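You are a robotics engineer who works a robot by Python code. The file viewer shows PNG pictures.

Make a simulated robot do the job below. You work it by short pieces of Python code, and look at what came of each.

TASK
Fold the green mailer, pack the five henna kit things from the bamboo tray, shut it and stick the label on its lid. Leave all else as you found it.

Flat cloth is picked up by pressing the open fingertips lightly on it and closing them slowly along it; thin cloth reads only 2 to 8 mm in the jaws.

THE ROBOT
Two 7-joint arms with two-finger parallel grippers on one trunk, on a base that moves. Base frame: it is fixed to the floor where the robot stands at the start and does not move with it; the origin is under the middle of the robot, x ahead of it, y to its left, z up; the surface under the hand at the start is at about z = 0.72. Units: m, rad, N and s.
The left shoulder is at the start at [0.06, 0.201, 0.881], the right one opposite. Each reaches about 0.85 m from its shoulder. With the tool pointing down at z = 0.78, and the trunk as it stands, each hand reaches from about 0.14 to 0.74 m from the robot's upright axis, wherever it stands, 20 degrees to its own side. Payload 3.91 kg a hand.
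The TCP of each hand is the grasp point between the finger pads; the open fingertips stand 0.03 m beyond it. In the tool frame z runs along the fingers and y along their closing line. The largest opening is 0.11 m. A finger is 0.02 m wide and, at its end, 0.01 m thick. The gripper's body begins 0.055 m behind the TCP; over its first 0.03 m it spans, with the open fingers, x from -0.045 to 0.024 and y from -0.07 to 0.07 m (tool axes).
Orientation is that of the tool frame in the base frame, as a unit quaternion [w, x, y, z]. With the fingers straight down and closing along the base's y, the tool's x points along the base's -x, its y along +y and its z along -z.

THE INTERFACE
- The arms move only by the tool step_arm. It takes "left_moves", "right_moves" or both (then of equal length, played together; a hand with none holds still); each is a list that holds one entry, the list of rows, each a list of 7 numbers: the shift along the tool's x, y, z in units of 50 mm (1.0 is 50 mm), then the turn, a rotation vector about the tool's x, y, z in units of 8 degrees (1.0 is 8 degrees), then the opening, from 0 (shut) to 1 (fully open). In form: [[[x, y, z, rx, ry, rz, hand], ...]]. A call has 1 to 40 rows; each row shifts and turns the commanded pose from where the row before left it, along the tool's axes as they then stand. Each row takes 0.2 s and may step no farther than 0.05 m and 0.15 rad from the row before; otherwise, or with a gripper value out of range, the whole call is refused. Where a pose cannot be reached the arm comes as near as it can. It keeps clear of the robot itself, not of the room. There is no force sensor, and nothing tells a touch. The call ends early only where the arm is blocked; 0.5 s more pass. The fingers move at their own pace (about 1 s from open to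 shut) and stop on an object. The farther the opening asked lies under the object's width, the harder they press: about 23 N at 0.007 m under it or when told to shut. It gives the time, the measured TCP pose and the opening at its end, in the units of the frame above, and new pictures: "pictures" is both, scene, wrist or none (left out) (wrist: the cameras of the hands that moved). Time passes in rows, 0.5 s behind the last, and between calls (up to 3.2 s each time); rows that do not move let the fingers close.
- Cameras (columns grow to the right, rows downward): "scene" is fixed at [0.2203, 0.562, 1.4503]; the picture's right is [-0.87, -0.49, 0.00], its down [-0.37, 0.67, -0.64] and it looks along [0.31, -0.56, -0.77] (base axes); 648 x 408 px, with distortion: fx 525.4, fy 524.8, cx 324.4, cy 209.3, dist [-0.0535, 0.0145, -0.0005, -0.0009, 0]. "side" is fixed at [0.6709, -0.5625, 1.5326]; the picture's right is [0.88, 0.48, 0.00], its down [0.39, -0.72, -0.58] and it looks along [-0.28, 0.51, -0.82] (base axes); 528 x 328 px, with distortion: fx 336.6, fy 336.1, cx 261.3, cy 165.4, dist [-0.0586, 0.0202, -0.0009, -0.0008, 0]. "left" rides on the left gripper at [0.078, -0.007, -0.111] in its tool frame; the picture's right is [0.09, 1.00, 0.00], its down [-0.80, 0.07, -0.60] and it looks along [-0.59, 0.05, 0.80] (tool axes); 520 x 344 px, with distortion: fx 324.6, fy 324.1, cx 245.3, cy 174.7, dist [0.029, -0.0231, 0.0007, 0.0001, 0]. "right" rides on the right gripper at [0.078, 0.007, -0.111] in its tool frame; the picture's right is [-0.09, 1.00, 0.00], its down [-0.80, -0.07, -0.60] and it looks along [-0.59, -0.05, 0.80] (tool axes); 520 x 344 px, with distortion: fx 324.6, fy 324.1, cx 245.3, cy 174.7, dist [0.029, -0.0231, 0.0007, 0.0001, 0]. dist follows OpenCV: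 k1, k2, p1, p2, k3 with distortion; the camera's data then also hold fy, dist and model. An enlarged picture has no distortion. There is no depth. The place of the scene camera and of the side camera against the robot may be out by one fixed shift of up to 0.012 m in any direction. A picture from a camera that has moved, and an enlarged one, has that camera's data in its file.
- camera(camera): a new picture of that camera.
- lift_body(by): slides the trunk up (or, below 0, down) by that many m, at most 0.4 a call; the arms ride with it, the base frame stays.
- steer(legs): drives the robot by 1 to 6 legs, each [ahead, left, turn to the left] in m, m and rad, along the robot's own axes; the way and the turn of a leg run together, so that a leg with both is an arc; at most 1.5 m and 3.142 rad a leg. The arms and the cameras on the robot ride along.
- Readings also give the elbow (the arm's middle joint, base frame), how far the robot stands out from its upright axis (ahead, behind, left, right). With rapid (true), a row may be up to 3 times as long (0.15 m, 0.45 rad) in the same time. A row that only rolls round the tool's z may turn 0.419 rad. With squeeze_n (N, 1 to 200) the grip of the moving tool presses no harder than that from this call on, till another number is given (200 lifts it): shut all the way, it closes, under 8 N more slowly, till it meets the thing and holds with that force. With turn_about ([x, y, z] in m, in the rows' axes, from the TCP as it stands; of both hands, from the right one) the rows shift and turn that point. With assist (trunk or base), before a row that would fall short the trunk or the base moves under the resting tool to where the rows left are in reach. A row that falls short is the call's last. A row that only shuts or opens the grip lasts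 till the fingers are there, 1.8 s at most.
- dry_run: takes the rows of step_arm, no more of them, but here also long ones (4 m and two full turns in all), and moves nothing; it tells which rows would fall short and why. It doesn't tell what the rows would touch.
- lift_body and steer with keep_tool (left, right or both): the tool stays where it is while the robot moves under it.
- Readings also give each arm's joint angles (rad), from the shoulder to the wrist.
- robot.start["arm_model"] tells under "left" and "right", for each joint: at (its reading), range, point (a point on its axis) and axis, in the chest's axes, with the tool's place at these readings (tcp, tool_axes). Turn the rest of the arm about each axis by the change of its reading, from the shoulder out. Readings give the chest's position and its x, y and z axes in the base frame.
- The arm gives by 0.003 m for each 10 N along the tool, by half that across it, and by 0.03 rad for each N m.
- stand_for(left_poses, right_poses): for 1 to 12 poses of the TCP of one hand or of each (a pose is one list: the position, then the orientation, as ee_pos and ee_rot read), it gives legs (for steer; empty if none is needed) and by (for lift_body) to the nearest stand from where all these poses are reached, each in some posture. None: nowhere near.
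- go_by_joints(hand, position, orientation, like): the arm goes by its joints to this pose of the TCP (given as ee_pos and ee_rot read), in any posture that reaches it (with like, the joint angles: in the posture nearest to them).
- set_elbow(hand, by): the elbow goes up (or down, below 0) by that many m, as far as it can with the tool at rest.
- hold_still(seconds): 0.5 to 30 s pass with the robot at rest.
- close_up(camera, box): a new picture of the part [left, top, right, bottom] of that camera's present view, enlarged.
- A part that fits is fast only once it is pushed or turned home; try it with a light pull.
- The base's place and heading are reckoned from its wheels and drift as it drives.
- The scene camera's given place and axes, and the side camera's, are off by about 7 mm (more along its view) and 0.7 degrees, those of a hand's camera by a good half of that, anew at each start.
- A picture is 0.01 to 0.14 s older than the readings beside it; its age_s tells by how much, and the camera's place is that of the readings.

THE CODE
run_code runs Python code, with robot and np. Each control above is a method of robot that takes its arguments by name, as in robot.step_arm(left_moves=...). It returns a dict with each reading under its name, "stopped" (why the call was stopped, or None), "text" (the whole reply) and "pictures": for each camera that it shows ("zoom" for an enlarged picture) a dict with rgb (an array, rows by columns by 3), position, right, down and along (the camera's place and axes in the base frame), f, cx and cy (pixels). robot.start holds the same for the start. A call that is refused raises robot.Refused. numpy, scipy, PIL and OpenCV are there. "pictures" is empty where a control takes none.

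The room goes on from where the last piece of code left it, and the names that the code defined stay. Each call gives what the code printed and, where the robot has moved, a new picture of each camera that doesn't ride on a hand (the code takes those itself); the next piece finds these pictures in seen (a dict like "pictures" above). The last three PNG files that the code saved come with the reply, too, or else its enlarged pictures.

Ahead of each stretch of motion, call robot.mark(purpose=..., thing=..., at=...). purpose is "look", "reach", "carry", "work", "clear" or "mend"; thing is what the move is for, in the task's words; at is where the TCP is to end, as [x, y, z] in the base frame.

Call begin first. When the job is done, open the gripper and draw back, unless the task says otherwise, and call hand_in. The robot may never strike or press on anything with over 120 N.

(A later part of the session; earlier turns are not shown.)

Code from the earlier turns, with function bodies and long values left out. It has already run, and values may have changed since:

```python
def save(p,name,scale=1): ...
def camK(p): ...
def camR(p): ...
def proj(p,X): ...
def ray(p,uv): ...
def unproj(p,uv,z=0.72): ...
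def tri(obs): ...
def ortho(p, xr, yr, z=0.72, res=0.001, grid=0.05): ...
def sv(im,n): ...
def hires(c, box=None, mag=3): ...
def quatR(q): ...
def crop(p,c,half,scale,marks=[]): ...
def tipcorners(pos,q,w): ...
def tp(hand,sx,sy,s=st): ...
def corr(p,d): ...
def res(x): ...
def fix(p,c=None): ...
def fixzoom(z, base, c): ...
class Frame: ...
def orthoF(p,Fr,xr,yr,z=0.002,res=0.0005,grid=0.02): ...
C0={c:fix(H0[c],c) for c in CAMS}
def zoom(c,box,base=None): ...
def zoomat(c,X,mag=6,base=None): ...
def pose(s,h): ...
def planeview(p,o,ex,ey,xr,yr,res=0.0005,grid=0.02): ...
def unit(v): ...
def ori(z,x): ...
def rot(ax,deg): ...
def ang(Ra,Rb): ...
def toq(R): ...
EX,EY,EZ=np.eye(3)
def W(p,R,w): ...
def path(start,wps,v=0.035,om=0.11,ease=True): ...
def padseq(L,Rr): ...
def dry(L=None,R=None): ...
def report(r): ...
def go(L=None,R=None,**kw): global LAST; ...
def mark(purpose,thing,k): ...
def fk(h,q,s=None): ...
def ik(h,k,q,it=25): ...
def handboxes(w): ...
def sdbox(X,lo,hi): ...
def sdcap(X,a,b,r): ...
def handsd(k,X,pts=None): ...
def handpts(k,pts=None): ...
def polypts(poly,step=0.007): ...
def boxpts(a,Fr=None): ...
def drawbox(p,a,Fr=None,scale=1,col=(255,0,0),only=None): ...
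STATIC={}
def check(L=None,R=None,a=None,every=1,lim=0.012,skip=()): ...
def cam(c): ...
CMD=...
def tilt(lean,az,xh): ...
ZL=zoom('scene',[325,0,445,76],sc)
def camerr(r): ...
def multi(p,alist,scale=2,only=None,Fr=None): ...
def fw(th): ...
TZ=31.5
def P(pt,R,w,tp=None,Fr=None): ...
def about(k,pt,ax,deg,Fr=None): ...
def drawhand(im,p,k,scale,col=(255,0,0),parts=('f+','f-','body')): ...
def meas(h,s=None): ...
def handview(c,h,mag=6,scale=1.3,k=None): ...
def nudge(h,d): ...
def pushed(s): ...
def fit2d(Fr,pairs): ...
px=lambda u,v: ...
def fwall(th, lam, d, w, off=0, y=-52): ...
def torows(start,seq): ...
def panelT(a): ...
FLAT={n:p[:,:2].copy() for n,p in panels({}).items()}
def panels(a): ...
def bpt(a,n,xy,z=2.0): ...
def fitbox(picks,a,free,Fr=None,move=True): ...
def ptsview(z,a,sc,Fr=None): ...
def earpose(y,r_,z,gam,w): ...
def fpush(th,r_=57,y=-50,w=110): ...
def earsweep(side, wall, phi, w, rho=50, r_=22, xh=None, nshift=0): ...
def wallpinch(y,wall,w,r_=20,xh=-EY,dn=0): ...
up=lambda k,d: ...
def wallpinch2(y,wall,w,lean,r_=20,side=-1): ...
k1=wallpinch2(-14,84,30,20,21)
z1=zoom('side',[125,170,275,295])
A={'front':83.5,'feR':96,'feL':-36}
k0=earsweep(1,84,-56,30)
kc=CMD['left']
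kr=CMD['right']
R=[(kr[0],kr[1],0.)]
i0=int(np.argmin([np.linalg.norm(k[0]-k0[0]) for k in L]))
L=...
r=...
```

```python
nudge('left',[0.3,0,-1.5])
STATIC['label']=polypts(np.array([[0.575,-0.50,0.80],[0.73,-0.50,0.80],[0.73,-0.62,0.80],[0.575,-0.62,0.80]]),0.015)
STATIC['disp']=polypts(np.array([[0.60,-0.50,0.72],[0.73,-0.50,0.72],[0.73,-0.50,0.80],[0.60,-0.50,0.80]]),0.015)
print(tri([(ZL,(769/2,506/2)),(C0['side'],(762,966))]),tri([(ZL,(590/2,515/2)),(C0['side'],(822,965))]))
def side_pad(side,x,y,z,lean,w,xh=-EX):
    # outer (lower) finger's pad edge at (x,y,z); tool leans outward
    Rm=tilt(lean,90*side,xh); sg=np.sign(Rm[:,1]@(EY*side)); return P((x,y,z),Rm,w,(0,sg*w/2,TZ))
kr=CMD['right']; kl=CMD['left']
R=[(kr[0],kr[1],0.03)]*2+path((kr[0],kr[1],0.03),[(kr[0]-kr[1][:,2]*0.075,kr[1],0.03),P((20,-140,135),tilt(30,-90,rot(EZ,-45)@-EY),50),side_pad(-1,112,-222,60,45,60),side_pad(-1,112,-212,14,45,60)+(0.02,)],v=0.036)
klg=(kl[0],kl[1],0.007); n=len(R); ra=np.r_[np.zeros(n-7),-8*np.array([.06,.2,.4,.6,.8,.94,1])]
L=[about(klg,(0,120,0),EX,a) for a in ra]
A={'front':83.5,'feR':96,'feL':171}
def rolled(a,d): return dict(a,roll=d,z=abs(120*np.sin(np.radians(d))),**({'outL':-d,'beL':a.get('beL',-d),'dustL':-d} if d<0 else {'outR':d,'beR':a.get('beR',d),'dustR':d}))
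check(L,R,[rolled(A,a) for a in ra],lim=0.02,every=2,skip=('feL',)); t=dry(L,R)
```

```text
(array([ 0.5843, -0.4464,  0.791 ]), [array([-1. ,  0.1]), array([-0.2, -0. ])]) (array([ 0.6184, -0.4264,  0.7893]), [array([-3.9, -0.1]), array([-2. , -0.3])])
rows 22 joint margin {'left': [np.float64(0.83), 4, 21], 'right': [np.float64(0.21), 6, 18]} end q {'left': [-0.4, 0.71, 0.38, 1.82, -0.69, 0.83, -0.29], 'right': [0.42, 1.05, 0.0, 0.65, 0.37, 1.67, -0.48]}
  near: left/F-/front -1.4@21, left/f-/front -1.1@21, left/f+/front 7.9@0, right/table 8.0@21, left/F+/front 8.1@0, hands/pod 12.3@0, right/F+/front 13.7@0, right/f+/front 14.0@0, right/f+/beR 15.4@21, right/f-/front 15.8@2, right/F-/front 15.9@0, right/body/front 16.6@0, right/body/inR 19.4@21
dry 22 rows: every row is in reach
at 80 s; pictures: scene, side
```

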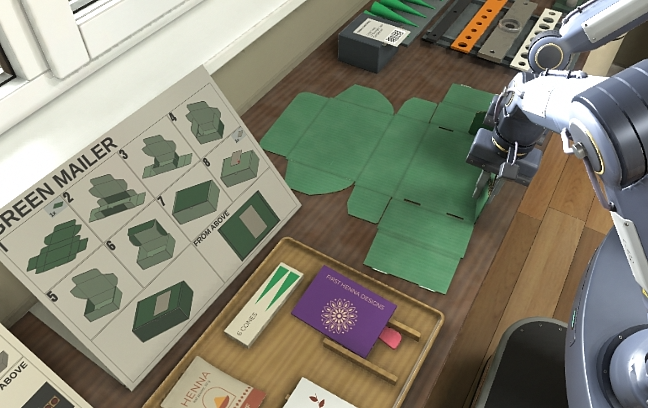

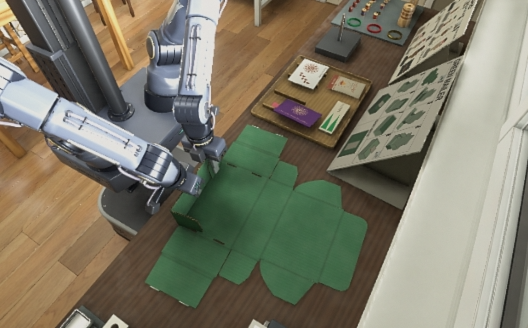

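```python
LAB=unproj(ZL,np.array([(769,506),(919,345),(466,202),(306,352)])/2,0.791); DSP=unproj(ZL,np.array([(590,515),(822,265),(410,141),(155,372)])/2,0.7895); print(LAB,DSP)
STATIC['label']=polypts(LAB,0.012); STATIC['disp']=np.vstack([polypts(DSP-[0,0,d],0.015) for d in(0,0.025,0.05)])
check(L,R,[rolled(A,a) for a in ra],lim=0.045,every=3,skip=tuple(FLAT))
mark('reach','green mailer: right back ear',R[-1])
r=go(L,R,pictures='wrist')
save(cam('right'),'a.png',2); z1=zoom('scene',[330,50,540,220]); sv(drawbox(z1,rolled(A,-8),scale=2),'b.png')
z2=zoom('side',[120,170,380,328]); sv(drawbox(z2,rolled(A,-8),scale=2.5),'c.png')
```

```text
[[ 0.5841 -0.4464  0.791 ]
 [ 0.5808 -0.5219  0.791 ]
 [ 0.6948 -0.5275  0.791 ]
 [ 0.6981 -0.4525  0.791 ]] [[ 0.617  -0.4266  0.7895]
 [ 0.6138 -0.5449  0.7895]
 [ 0.719  -0.5482  0.7895]
 [ 0.7245 -0.4311  0.7895]]
rows 22 joint margin {'left': [np.float64(0.83), 4, 21], 'right': [np.float64(0.21), 6, 18]} end q {'left': [-0.4, 0.71, 0.38, 1.82, -0.69, 0.83, -0.29], 'right': [0.42, 1.05, 0.0, 0.65, 0.37, 1.67, -0.48]}
  near: right/table 8.0@21, hands/pod 12.3@0, left/table 22.1@0, hands/wrist 30.7@0, hands/body 33.3@0
left tip(box mm) [-73.1  69.7  31.6] err mm [1.8 0.7 0.7] err deg [ 0.4 -0.3  0.1] w 11.1 q [-0.41  0.7   0.38  1.83 -0.69  0.83 -0.28]
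right tip(box mm) [ 113.7 -191.5   35.5] err mm [ 1.8  0.3 -0.8] err deg [0.1 0.2 0.2] w 60.3 q [ 0.39  1.04 -0.06  0.66  0.43  1.68 -0.5 ]
t 86.4 stopped None chest z 0.8804
at 86 s; pictures: scene, side, a.png, b.png, c.png
```

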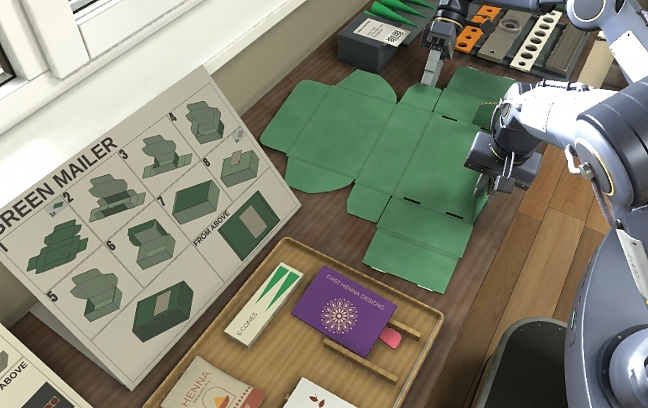

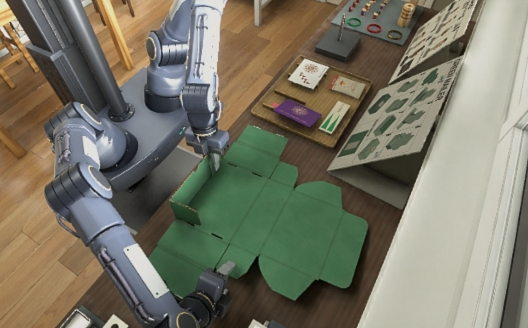

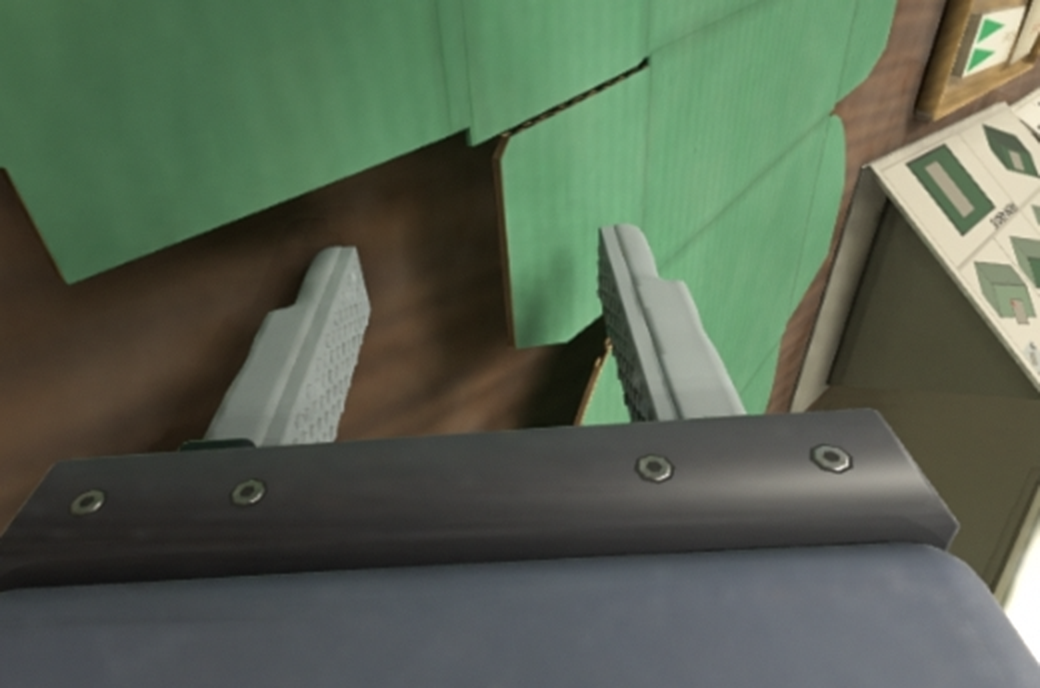

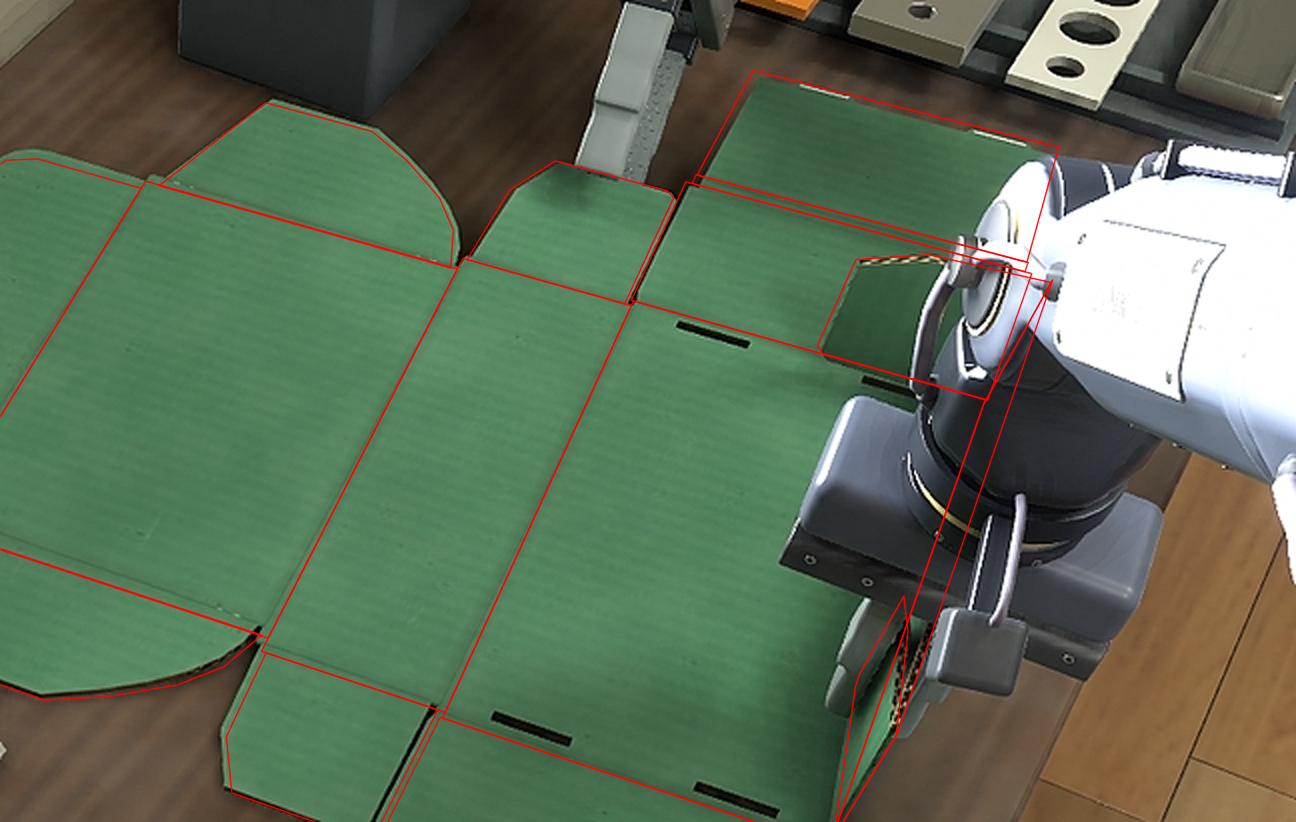

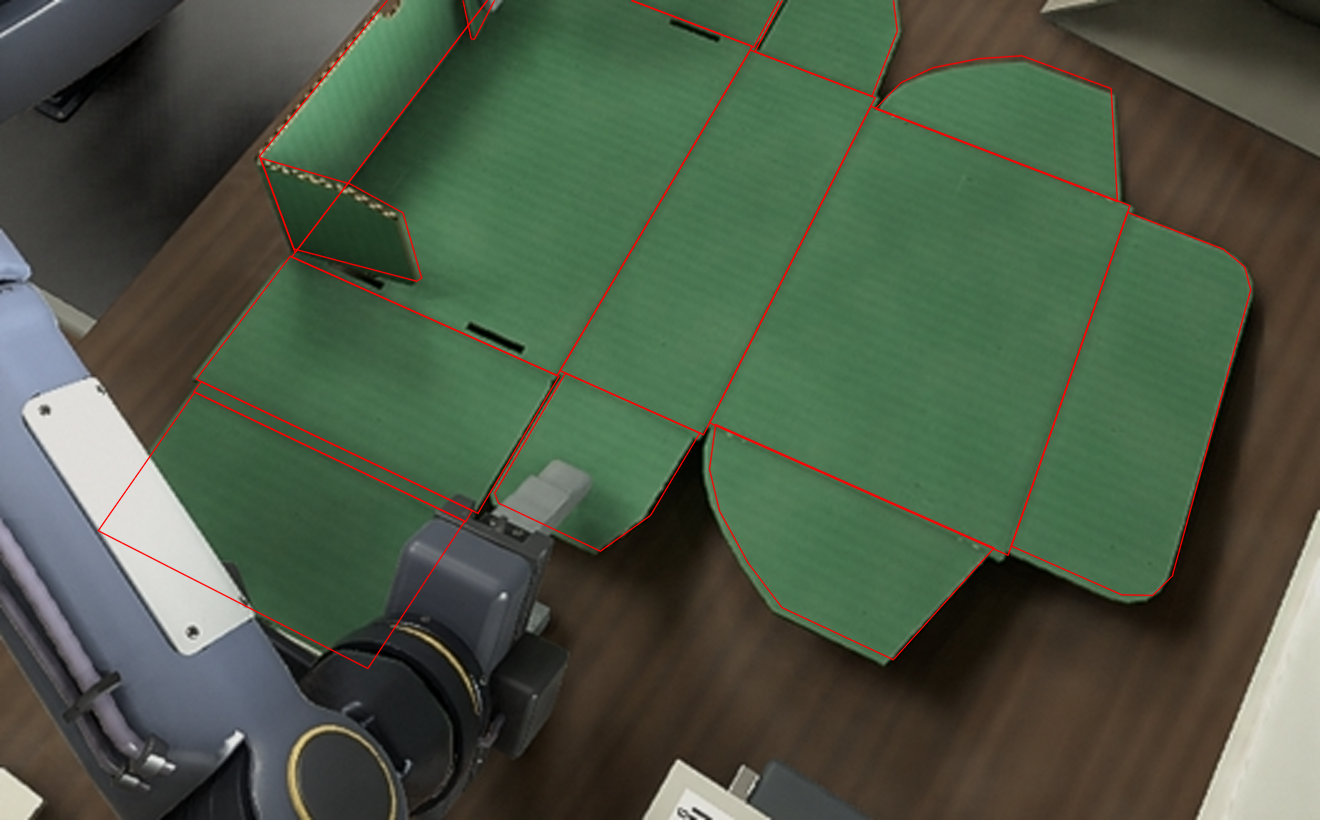

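```python
def bear(side,phi,lean,w=60,r_=55,x=112):
    f=np.radians(phi); return side_pad(side,x,side*(117+r_*np.cos(f)+1.3*np.sin(f)),1.25+r_*np.sin(f)-1.3*np.cos(f),lean,w)
R=path(CMD['right'],[side_pad(-1,111,-167,11,45,60)],v=0.014); n0=len(R)
R+=path(R[-1],[side_pad(-1,111,-166,22,45,60)+(0.003,)]+[bear(-1,f,l,x=111) for f,l in((45,44),(70,38),(95,31),(120,24),(145,18),(163,14))]+[bear(-1,170,13,x=111)+(0.004,)],v=0.014)
R+=[R[-1]]*3
ra=np.r_[np.full(n0,-8),-8*np.array([.92,.72,.45,.2,.05,0])]
L=[about(klg,(0,120,0),EX,a) for a in ra]
check(L,R,None,lim=0.02,every=2); t=dry(L,R)
mark('work','green mailer: right back ear',R[-1])
r=go(L,R,pictures='wrist')
save(cam('right'),'a.png',2); z1=zoom('scene',[330,50,540,220]); sv(drawbox(z1,dict(A,beR=170),scale=2),'b.png')
```

```text
rows 24 joint margin {'left': [np.float64(0.83), 4, 3], 'right': [np.float64(0.36), 6, 0]} end q {'left': [-0.5, 0.79, 0.34, 1.73, -0.71, 0.97, -0.25], 'right': [-0.17, 0.86, -0.23, 1.19, 0.05, 1.12, -0.07]}
  near: right/table 5.5@2
dry 24 rows: every row is in reach
left tip(box mm) [-72.6  65.3  24. ] err mm [2.3 0.3 0.5] err deg [ 0.  -0.2  0. ] w 11.2 q [-0.5   0.78  0.34  1.74 -0.71  0.96 -0.25]
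right tip(box mm) [111.4 -33.5  20.2] err mm [ 0.4  0.7 -0.1] err deg [-0.   0.1 -0.2] w 60.3 q [-0.21  0.86 -0.28  1.2   0.1   1.12 -0.09]
t 91.8 stopped None chest z 0.8818
at 92 s; pictures: scene, side, a.png, b.png
```

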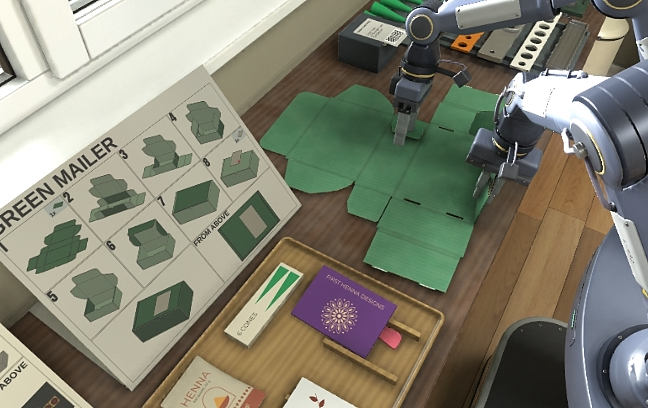

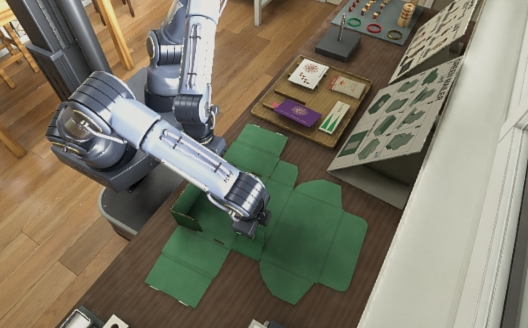

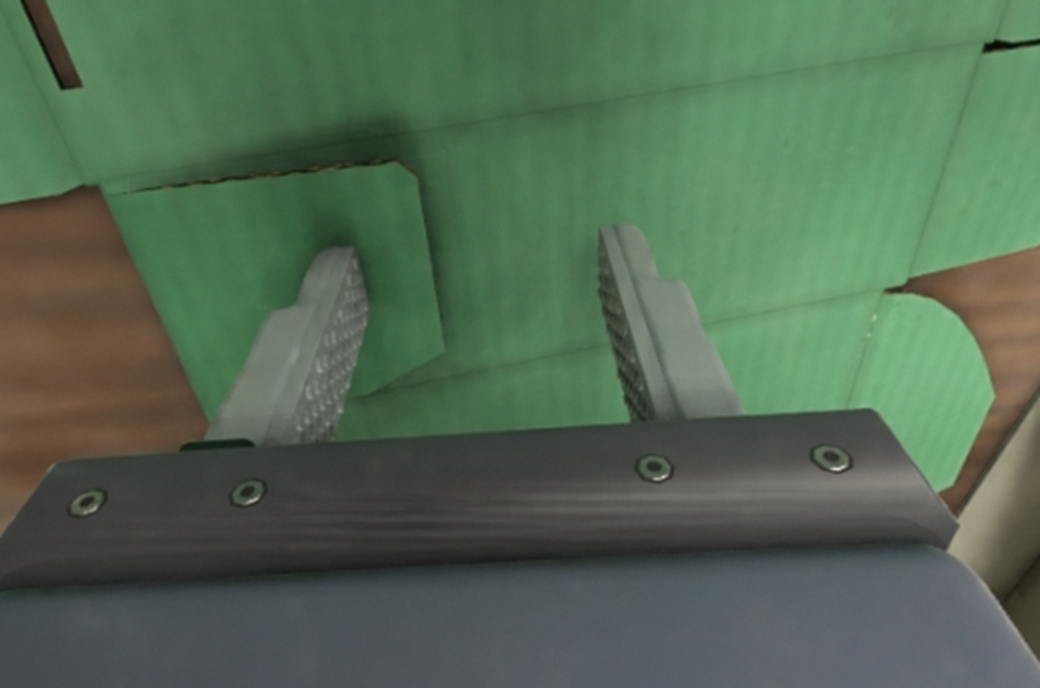

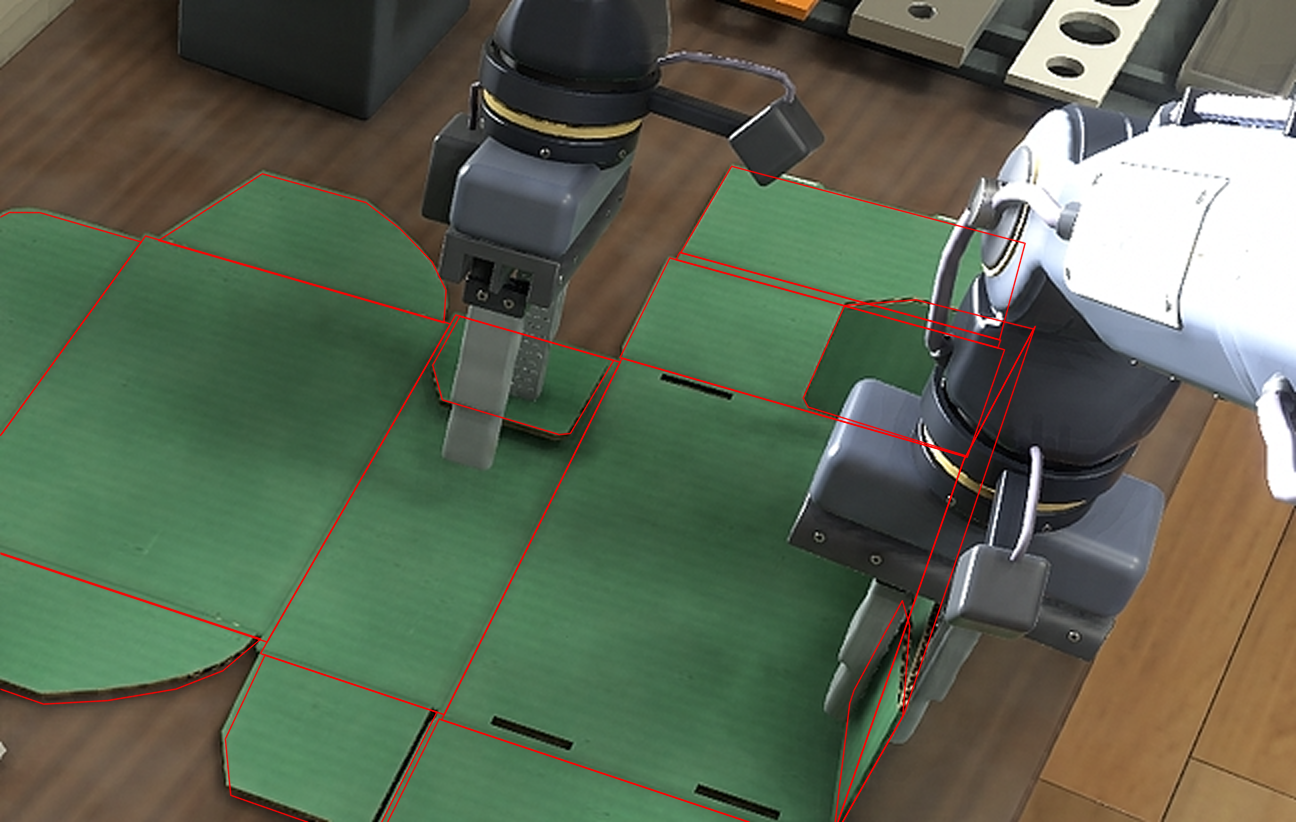

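```python
def earhandle(side,theta,lean,w,r_=23,n_=24):
    # tool in the back ear's plane, leaning by lean away from the robot; tip at r_ along the wall and n_ off it
    t=np.radians(theta); p=np.array([77,117*side,1.25])+r_*np.array([np.cos(t),0,np.sin(t)])+n_*np.array([-np.sin(t),0,np.cos(t)])
    return P(p,tilt(lean,0,-EX),w)
kh=earhandle(-1,0,20,60)
R=path(CMD['right'],[bear(-1,f,l,x=111) for f,l in((150,11),(125,8))]+[(about(bear(-1,100,4,x=111),(111,0,55),EY,10)),(kh[0]-kh[1][:,2]*0.022,kh[1],0.06),kh+(0.01,)],v=0.018)
check(None,R,None,lim=0.02,every=2); t=dry(None,R)
mark('reach','green mailer: right back ear',kh)
r=go(None,R,pictures='wrist')
save(cam('right'),'a.png',2); z1=zoom('scene',[330,50,540,220]); sv(multi(z1,[dict(A,beR=f) for f in(80,90,100)],2,['beR','back','base']),'b.png')
```

```text
rows 9 joint margin {'left': [np.float64(0.92), 4, 8], 'right': [np.float64(0.25), 6, 6]} end q {'left': [-0.5, 0.79, 0.34, 1.73, -0.71, 0.97, -0.25], 'right': [-0.13, 1.1, -0.39, 0.72, -0.04, 1.68, -0.11]}
  near: 
dry 9 rows: every row is in reach
left tip(box mm) [-72.6  65.   24.1] err mm [2.3 0.  0.6] err deg [ 0.  -0.2 -0.1] w 11.2 q [-0.5   0.78  0.34  1.74 -0.72  0.96 -0.25]
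right tip(box mm) [ 102.4 -116.8   24.7] err mm [ 2.   0.2 -2. ] err deg [ 0.   0.2 -0.1] w 60.3 q [-0.13  1.1  -0.38  0.72 -0.05  1.68 -0.1 ]
t 94.0 stopped None chest z 0.8818
at 94 s; pictures: scene, side, a.png, b.png
```

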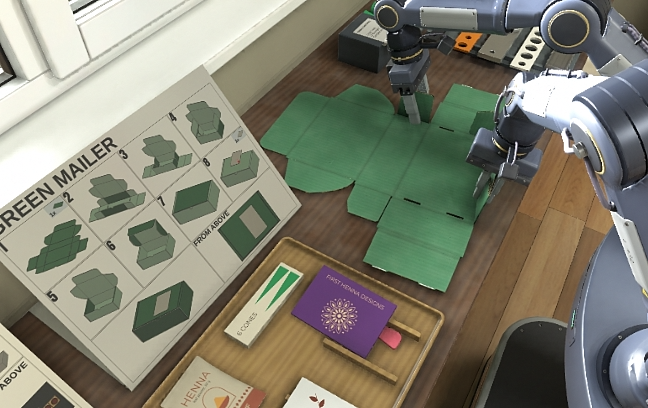

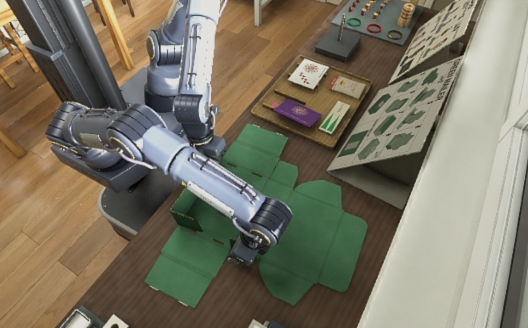

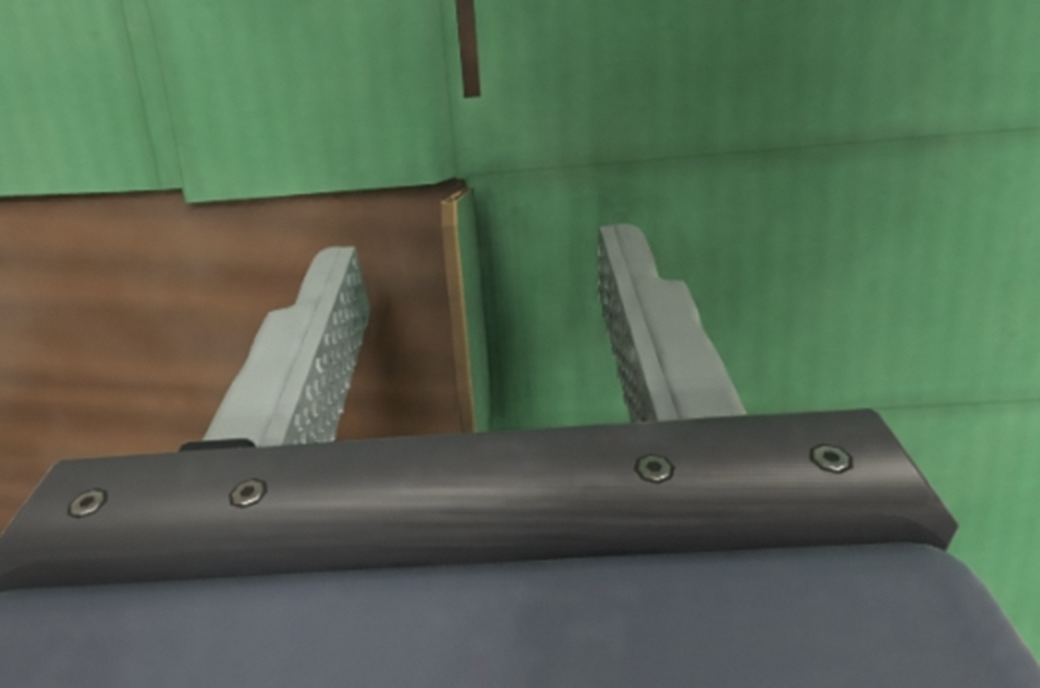

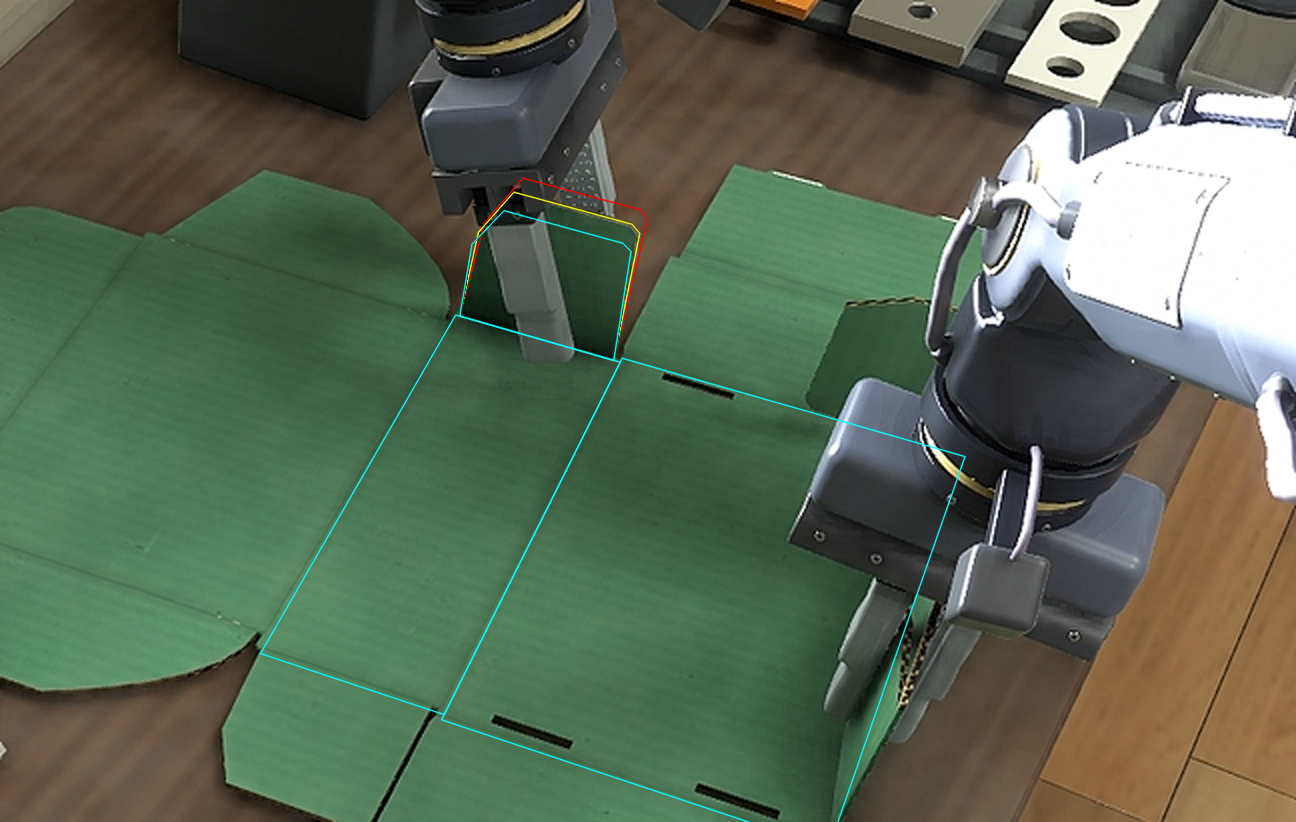

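```python
def pushpose(C,N,Rm,w,sg,thick=8.5):
    # the tip of finger sg (+1/-1) touches the plane through C with normal N (the way it pushes); its pad edge's middle lies over C
    N=unit(N); V=np.array([[sx*10,sg*d,0] for sx in(1,-1) for d in(0,thick)])@Rm.T
    return P(np.array(C,float)-N*(V@N).max(),Rm,w,(0,sg*w/2,TZ))
def bear2(side,theta,phi,lean,back,w=70,rho=54,r_=42):
    t=np.radians(theta); u=np.array([np.cos(t),0,np.sin(t)]); n=np.array([-np.sin(t),0,np.cos(t)]); f=np.radians(phi); Y=EY*side
    N=n*np.cos(f)-Y*np.sin(f); C=np.array([77,117*side,1.25])+u*r_+rho*(Y*np.cos(f)+n*np.sin(f))-1.25*N
    Rm=rot(EY,-back)@tilt(lean,90*side,-EX); return pushpose(C,N,Rm,w,np.sign(Rm[:,1]@Y))
kr=CMD['right']; kg=(kr[0],kr[1],0.)
kl=CMD['left']
Rm=rot(EY,-15)@tilt(50,90,-EX); kpre=P((122,212,16),Rm,70,(0,35*np.sign(Rm[1,1]),TZ))
L=[kl]*3+[(kl[0],kl[1],0.035),(kl[0],kl[1],0.064)]+path((kl[0],kl[1],0.064),[earsweep(1,84,f,64)+(0.018,) for f in(125,105,85)]+[P((-50,175,60),tilt(15,90,rot(EZ,20)@EY),70),P((60,205,85),tilt(35,100,rot(EZ,65)@EY),70),up(kpre,25),kpre+(0.015,)],v=0.035)
n=len(L); th=np.r_[np.zeros(12),45*(1-np.cos(np.linspace(0,np.pi,10)[1:]))/2]; print(n,len(th))
R=[about(kg,(77.5,0,1.25),-EY,a) for a in th]
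A={'front':83.5,'feR':96,'feL':96,'beR':90}
check(L[9:],R[9:],[dict(A,back=a) for a in th[9:]],lim=0.02,every=1,skip=('beR',)); t=dry(L,R)
```

```text
27 21
rows 18 joint margin {'left': [np.float64(0.74), 4, 0], 'right': [np.float64(0.33), 6, 2]} end q {'left': [0.4, 0.81, 0.5, 1.54, 0.3, 0.67, -0.4], 'right': [-0.3, 0.53, -0.44, 1.78, -0.14, 0.41, -0.06]}
  near: left/table 6.9@17
dry 27 rows: every row is in reach
at 94 s; pictures: scene, side
```

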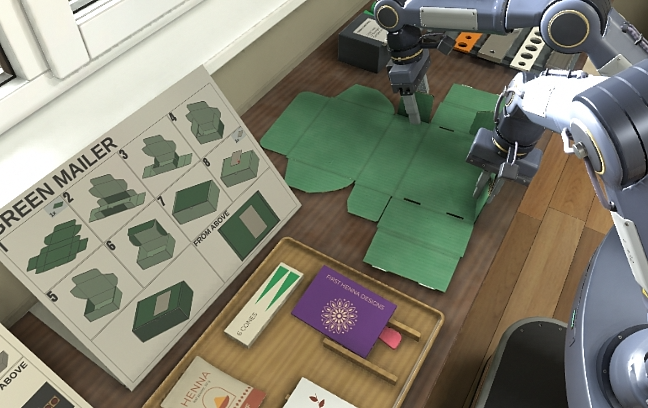

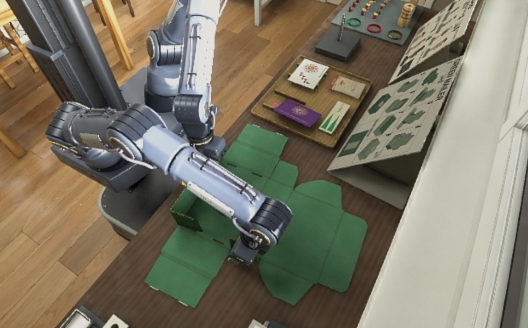

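```python
mark('work','green mailer: back wall',R[-1])
r=go(L,R,pictures='wrist')
A['back']=45
save(cam('left'),'a.png',2); z1=zoom('scene',[260,50,540,300]); sv(drawbox(z1,A,scale=2),'b.png')
z2=zoom('side',[130,120,390,310]); sv(drawbox(z2,A,scale=2.5),'c.png')
```

```text
left tip(box mm) [114.1 192.6  43.6] err mm [-0.7  2.   0.7] err deg [ 0.1 -0.3 -0.2] w 69.8 q [ 0.4   0.8   0.5   1.55  0.3   0.68 -0.41]
right tip(box mm) [  75.5 -114.9   36.6] err mm [-0.1  2.   1.2] err deg [0.1 0.4 0.2] w 2.6 q [-0.3   0.53 -0.43  1.78 -0.15  0.43 -0.05]
t 101.9 stopped None chest z 0.8802
at 102 s; pictures: scene, side, a.png, b.png, c.png
```

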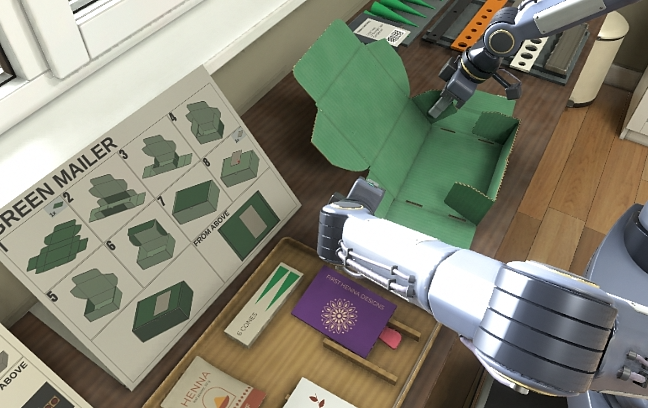

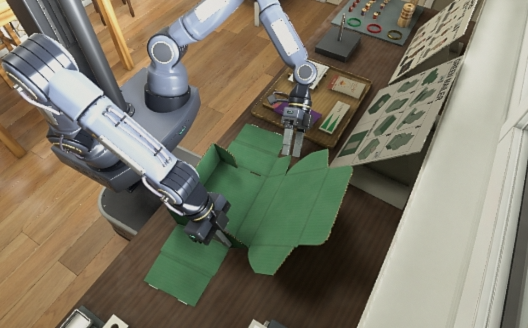

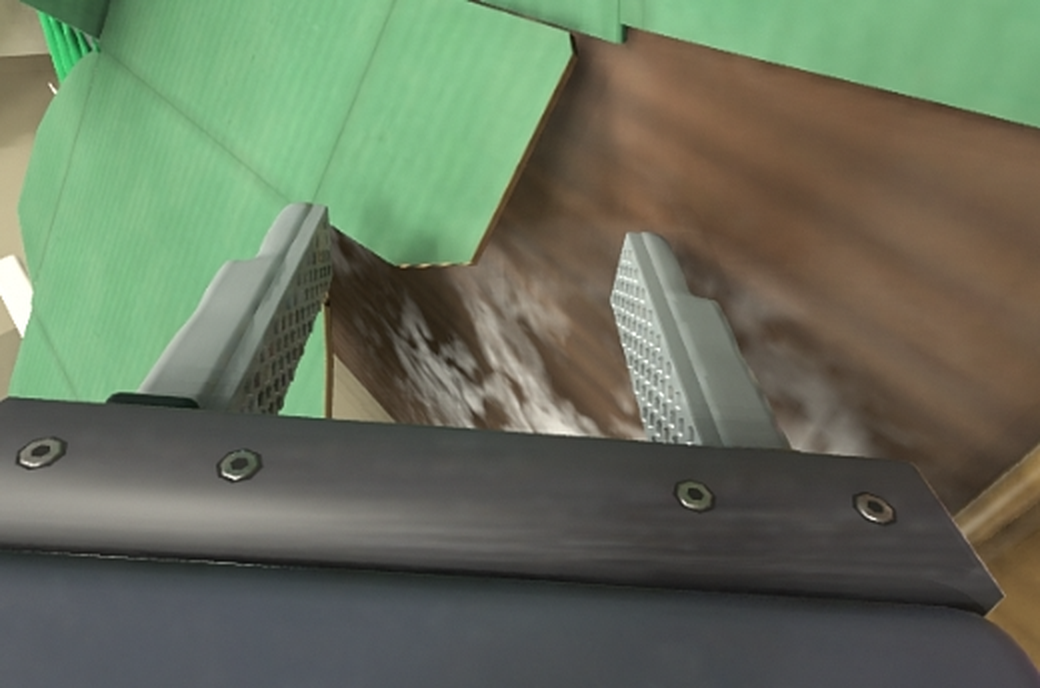

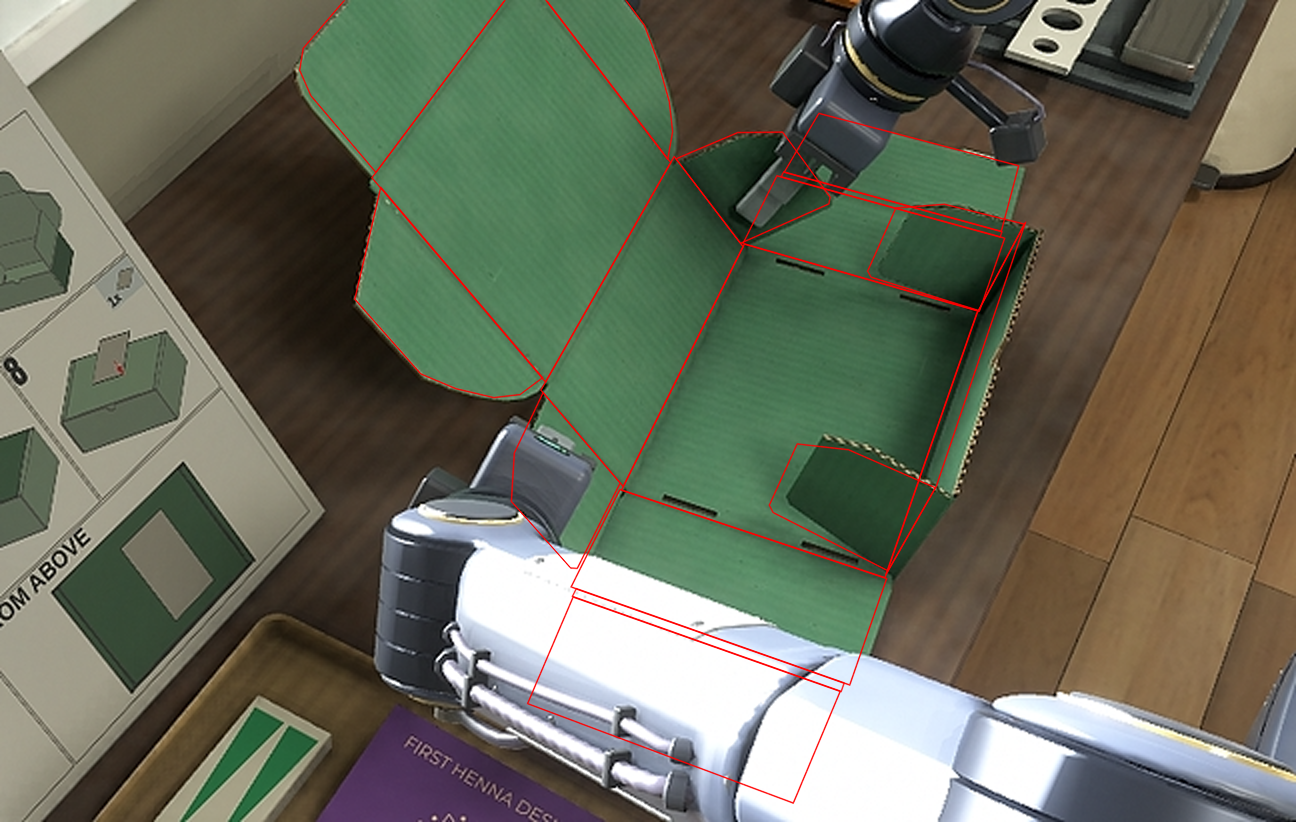

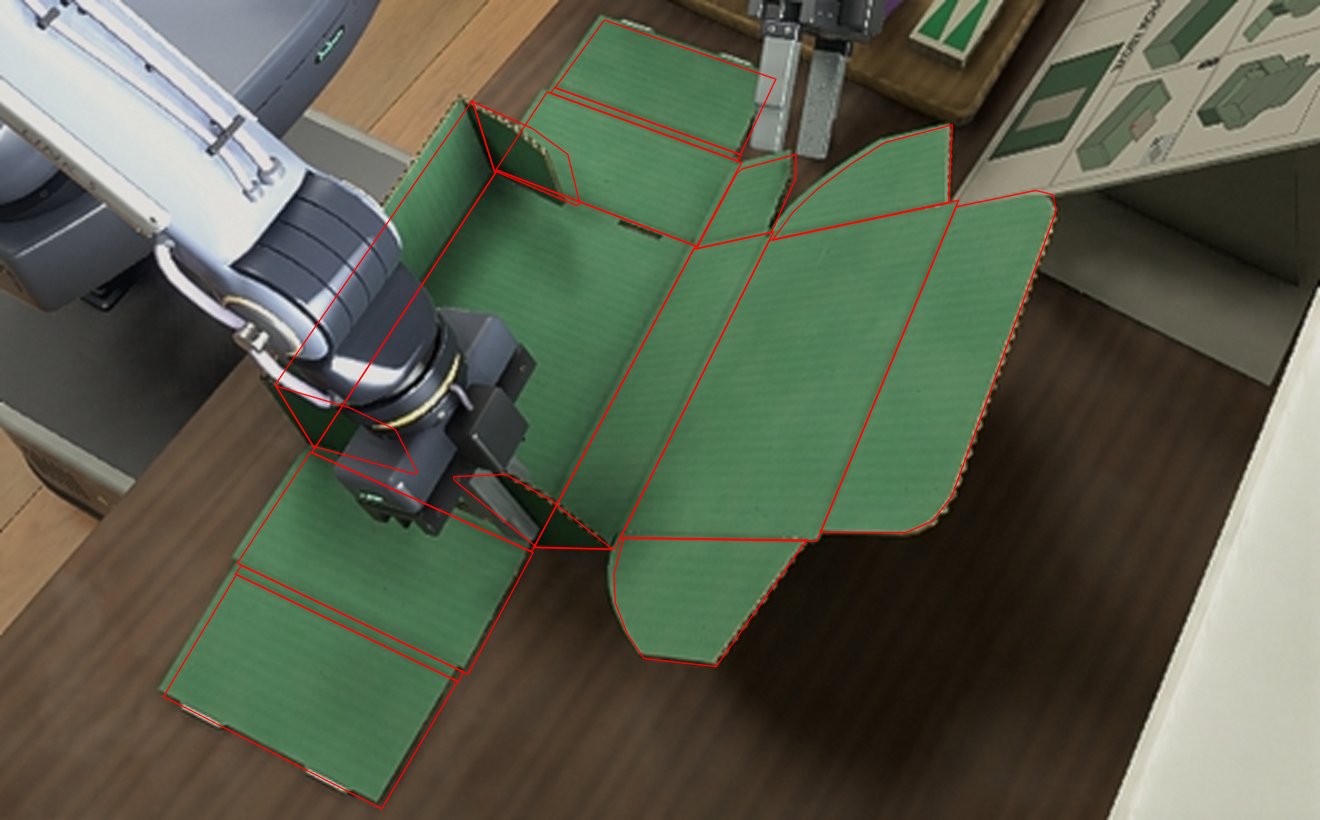

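```python
pl_=cam('left')
picks=[(z2,2.5,'inR',(-71.2,-281),(159,688)),(z2,2.5,'inR',(71.2,-281),(376,802)),(z2,2.5,'inL',(-71.2,281),(601,15)),(z2,2.5,'base',(41,114.2),(640,229)),(z2,2.5,'dustR',(275.6,-178.3),(717,665)),(z2,2.5,'dustL',(275.6,178.3),(952,125)),(z2,2.5,'front',(-154.5,117),(462,96)),
(z1,2,'base',(41,114.2),(690,505)),(z1,2,'base',(41,-114.2),(800,267)),(z1,2,'dustL',(275.6,178.3),(355,302)),(z1,2,'front',(-154.5,117),(955,496)),(z1,2,'front',(-154.5,-117),(1041,231)),(z1,2,'feL',(-137.3,190.4),(824,437)),
(pl_,2,'beL',(137.3,190.4),(473,262)),(pl_,2,'beL',(150.3,165),(397,266))]
A,BF=fitbox(picks,A,['front','back','feL','lid'])
th=A['back']
L=path(CMD['left'],[P((123,172,15),Rm,70,(0,35*np.sign(Rm[1,1]),TZ))],v=0.015)
ph=[(25,48),(50,43),(75,37),(100,30),(125,24),(148,18),(162,14)]
L+=path(L[-1],[bear2(1,th,f,l,15) for f,l in ph]+[bear2(1,th,170,13,15)+(0.004,)],v=0.014)
check(L,None,A,lim=0.015,every=1,skip=('beL','beR')); t=dry(L)
print([np.round(BF.l(k[0]+k[1]@[0,0.035,.0315])*1000).tolist() for k in L])
```

```text
shift [-3.3  1.9 -0.1] Frame(0.3519,-0.2021,3.98) {'front': 77.7, 'back': 46.3, 'feL': 100.9, 'lid': -4.3} res mm [-0.1  0.6  0.4 -0.1  0.7  0.7  0.6  0.4 -1.3 -0.3 -0.4  0.4 -1.1 -1.4 -1.1  0.3 -0.5 -0.4 -0.7  1.4 -0.6 -0.1  0.5 -0.5 -0.9 -0.7  1.4 -1.2  0.1 -1.7]
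rows 19 joint margin {'left': [np.float64(0.94), 4, 8], 'right': [np.float64(0.87), 4, 18]} end q {'left': [-0.65, 0.9, -0.19, 1.34, -0.15, 0.75, 0.64], 'right': [-0.3, 0.53, -0.43, 1.78, -0.15, 0.41, -0.05]}
  near: left/table 5.9@2, left/f+/back 10.0@18
dry 19 rows: every row is in reach
[[124.0, 199.0, 16.0], [123.0, 182.0, 15.0], [123.0, 172.0, 15.0], [116.0, 172.0, 22.0], [104.0, 171.0, 33.0], [93.0, 168.0, 44.0], [85.0, 163.0, 52.0], [78.0, 155.0, 58.0], [72.0, 145.0, 64.0], [69.0, 134.0, 67.0], [68.0, 123.0, 68.0], [67.0, 112.0, 68.0], [68.0, 101.0, 68.0], [72.0, 90.0, 64.0], [77.0, 81.0, 60.0], [83.0, 73.0, 54.0], [90.0, 68.0, 47.0], [93.0, 66.0, 44.0], [95.0, 65.0, 43.0]]
at 102 s; pictures: scene, side
```

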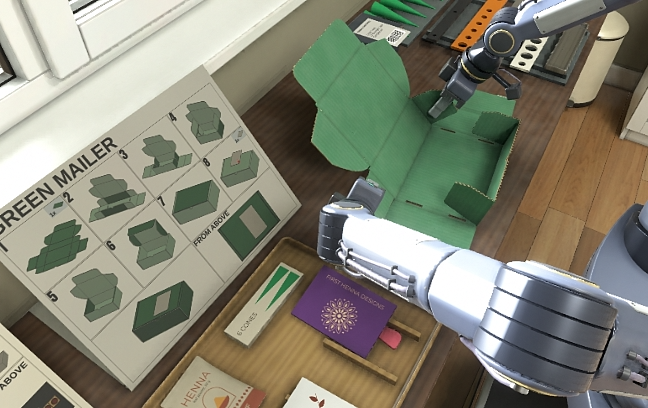

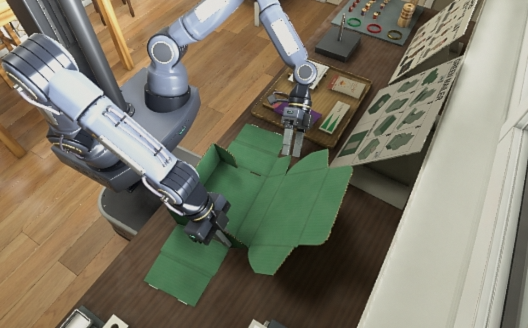

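```python
L+=[L[-1]]*3
mark('work','green mailer: left back ear',L[-1])
r=go(L,None,pictures='wrist')
save(cam('left'),'a.png',2); z1=zoom('scene',[260,50,540,300]); sv(drawbox(z1,dict(A,beL=170),scale=2),'b.png')
z2=zoom('side',[130,120,390,310]); sv(drawbox(z2,dict(A,beL=170),scale=2.5),'c.png')
```

```text
left tip(box mm) [93.3 31.6 53.5] err mm [1.1 0.4 1.9] err deg [-0.  -0.1 -0.1] w 69.7 q [-0.65  0.89 -0.19  1.34 -0.16  0.75  0.64]
right tip(box mm) [  79.9 -118.5   36.4] err mm [0.7 0.2 1. ] err deg [-0.1  0.4  0.2] w 2.6 q [-0.3   0.53 -0.43  1.78 -0.16  0.43 -0.05]
t 107.2 stopped None chest z 0.8796
at 107 s; pictures: scene, side, a.png, b.png, c.png
```

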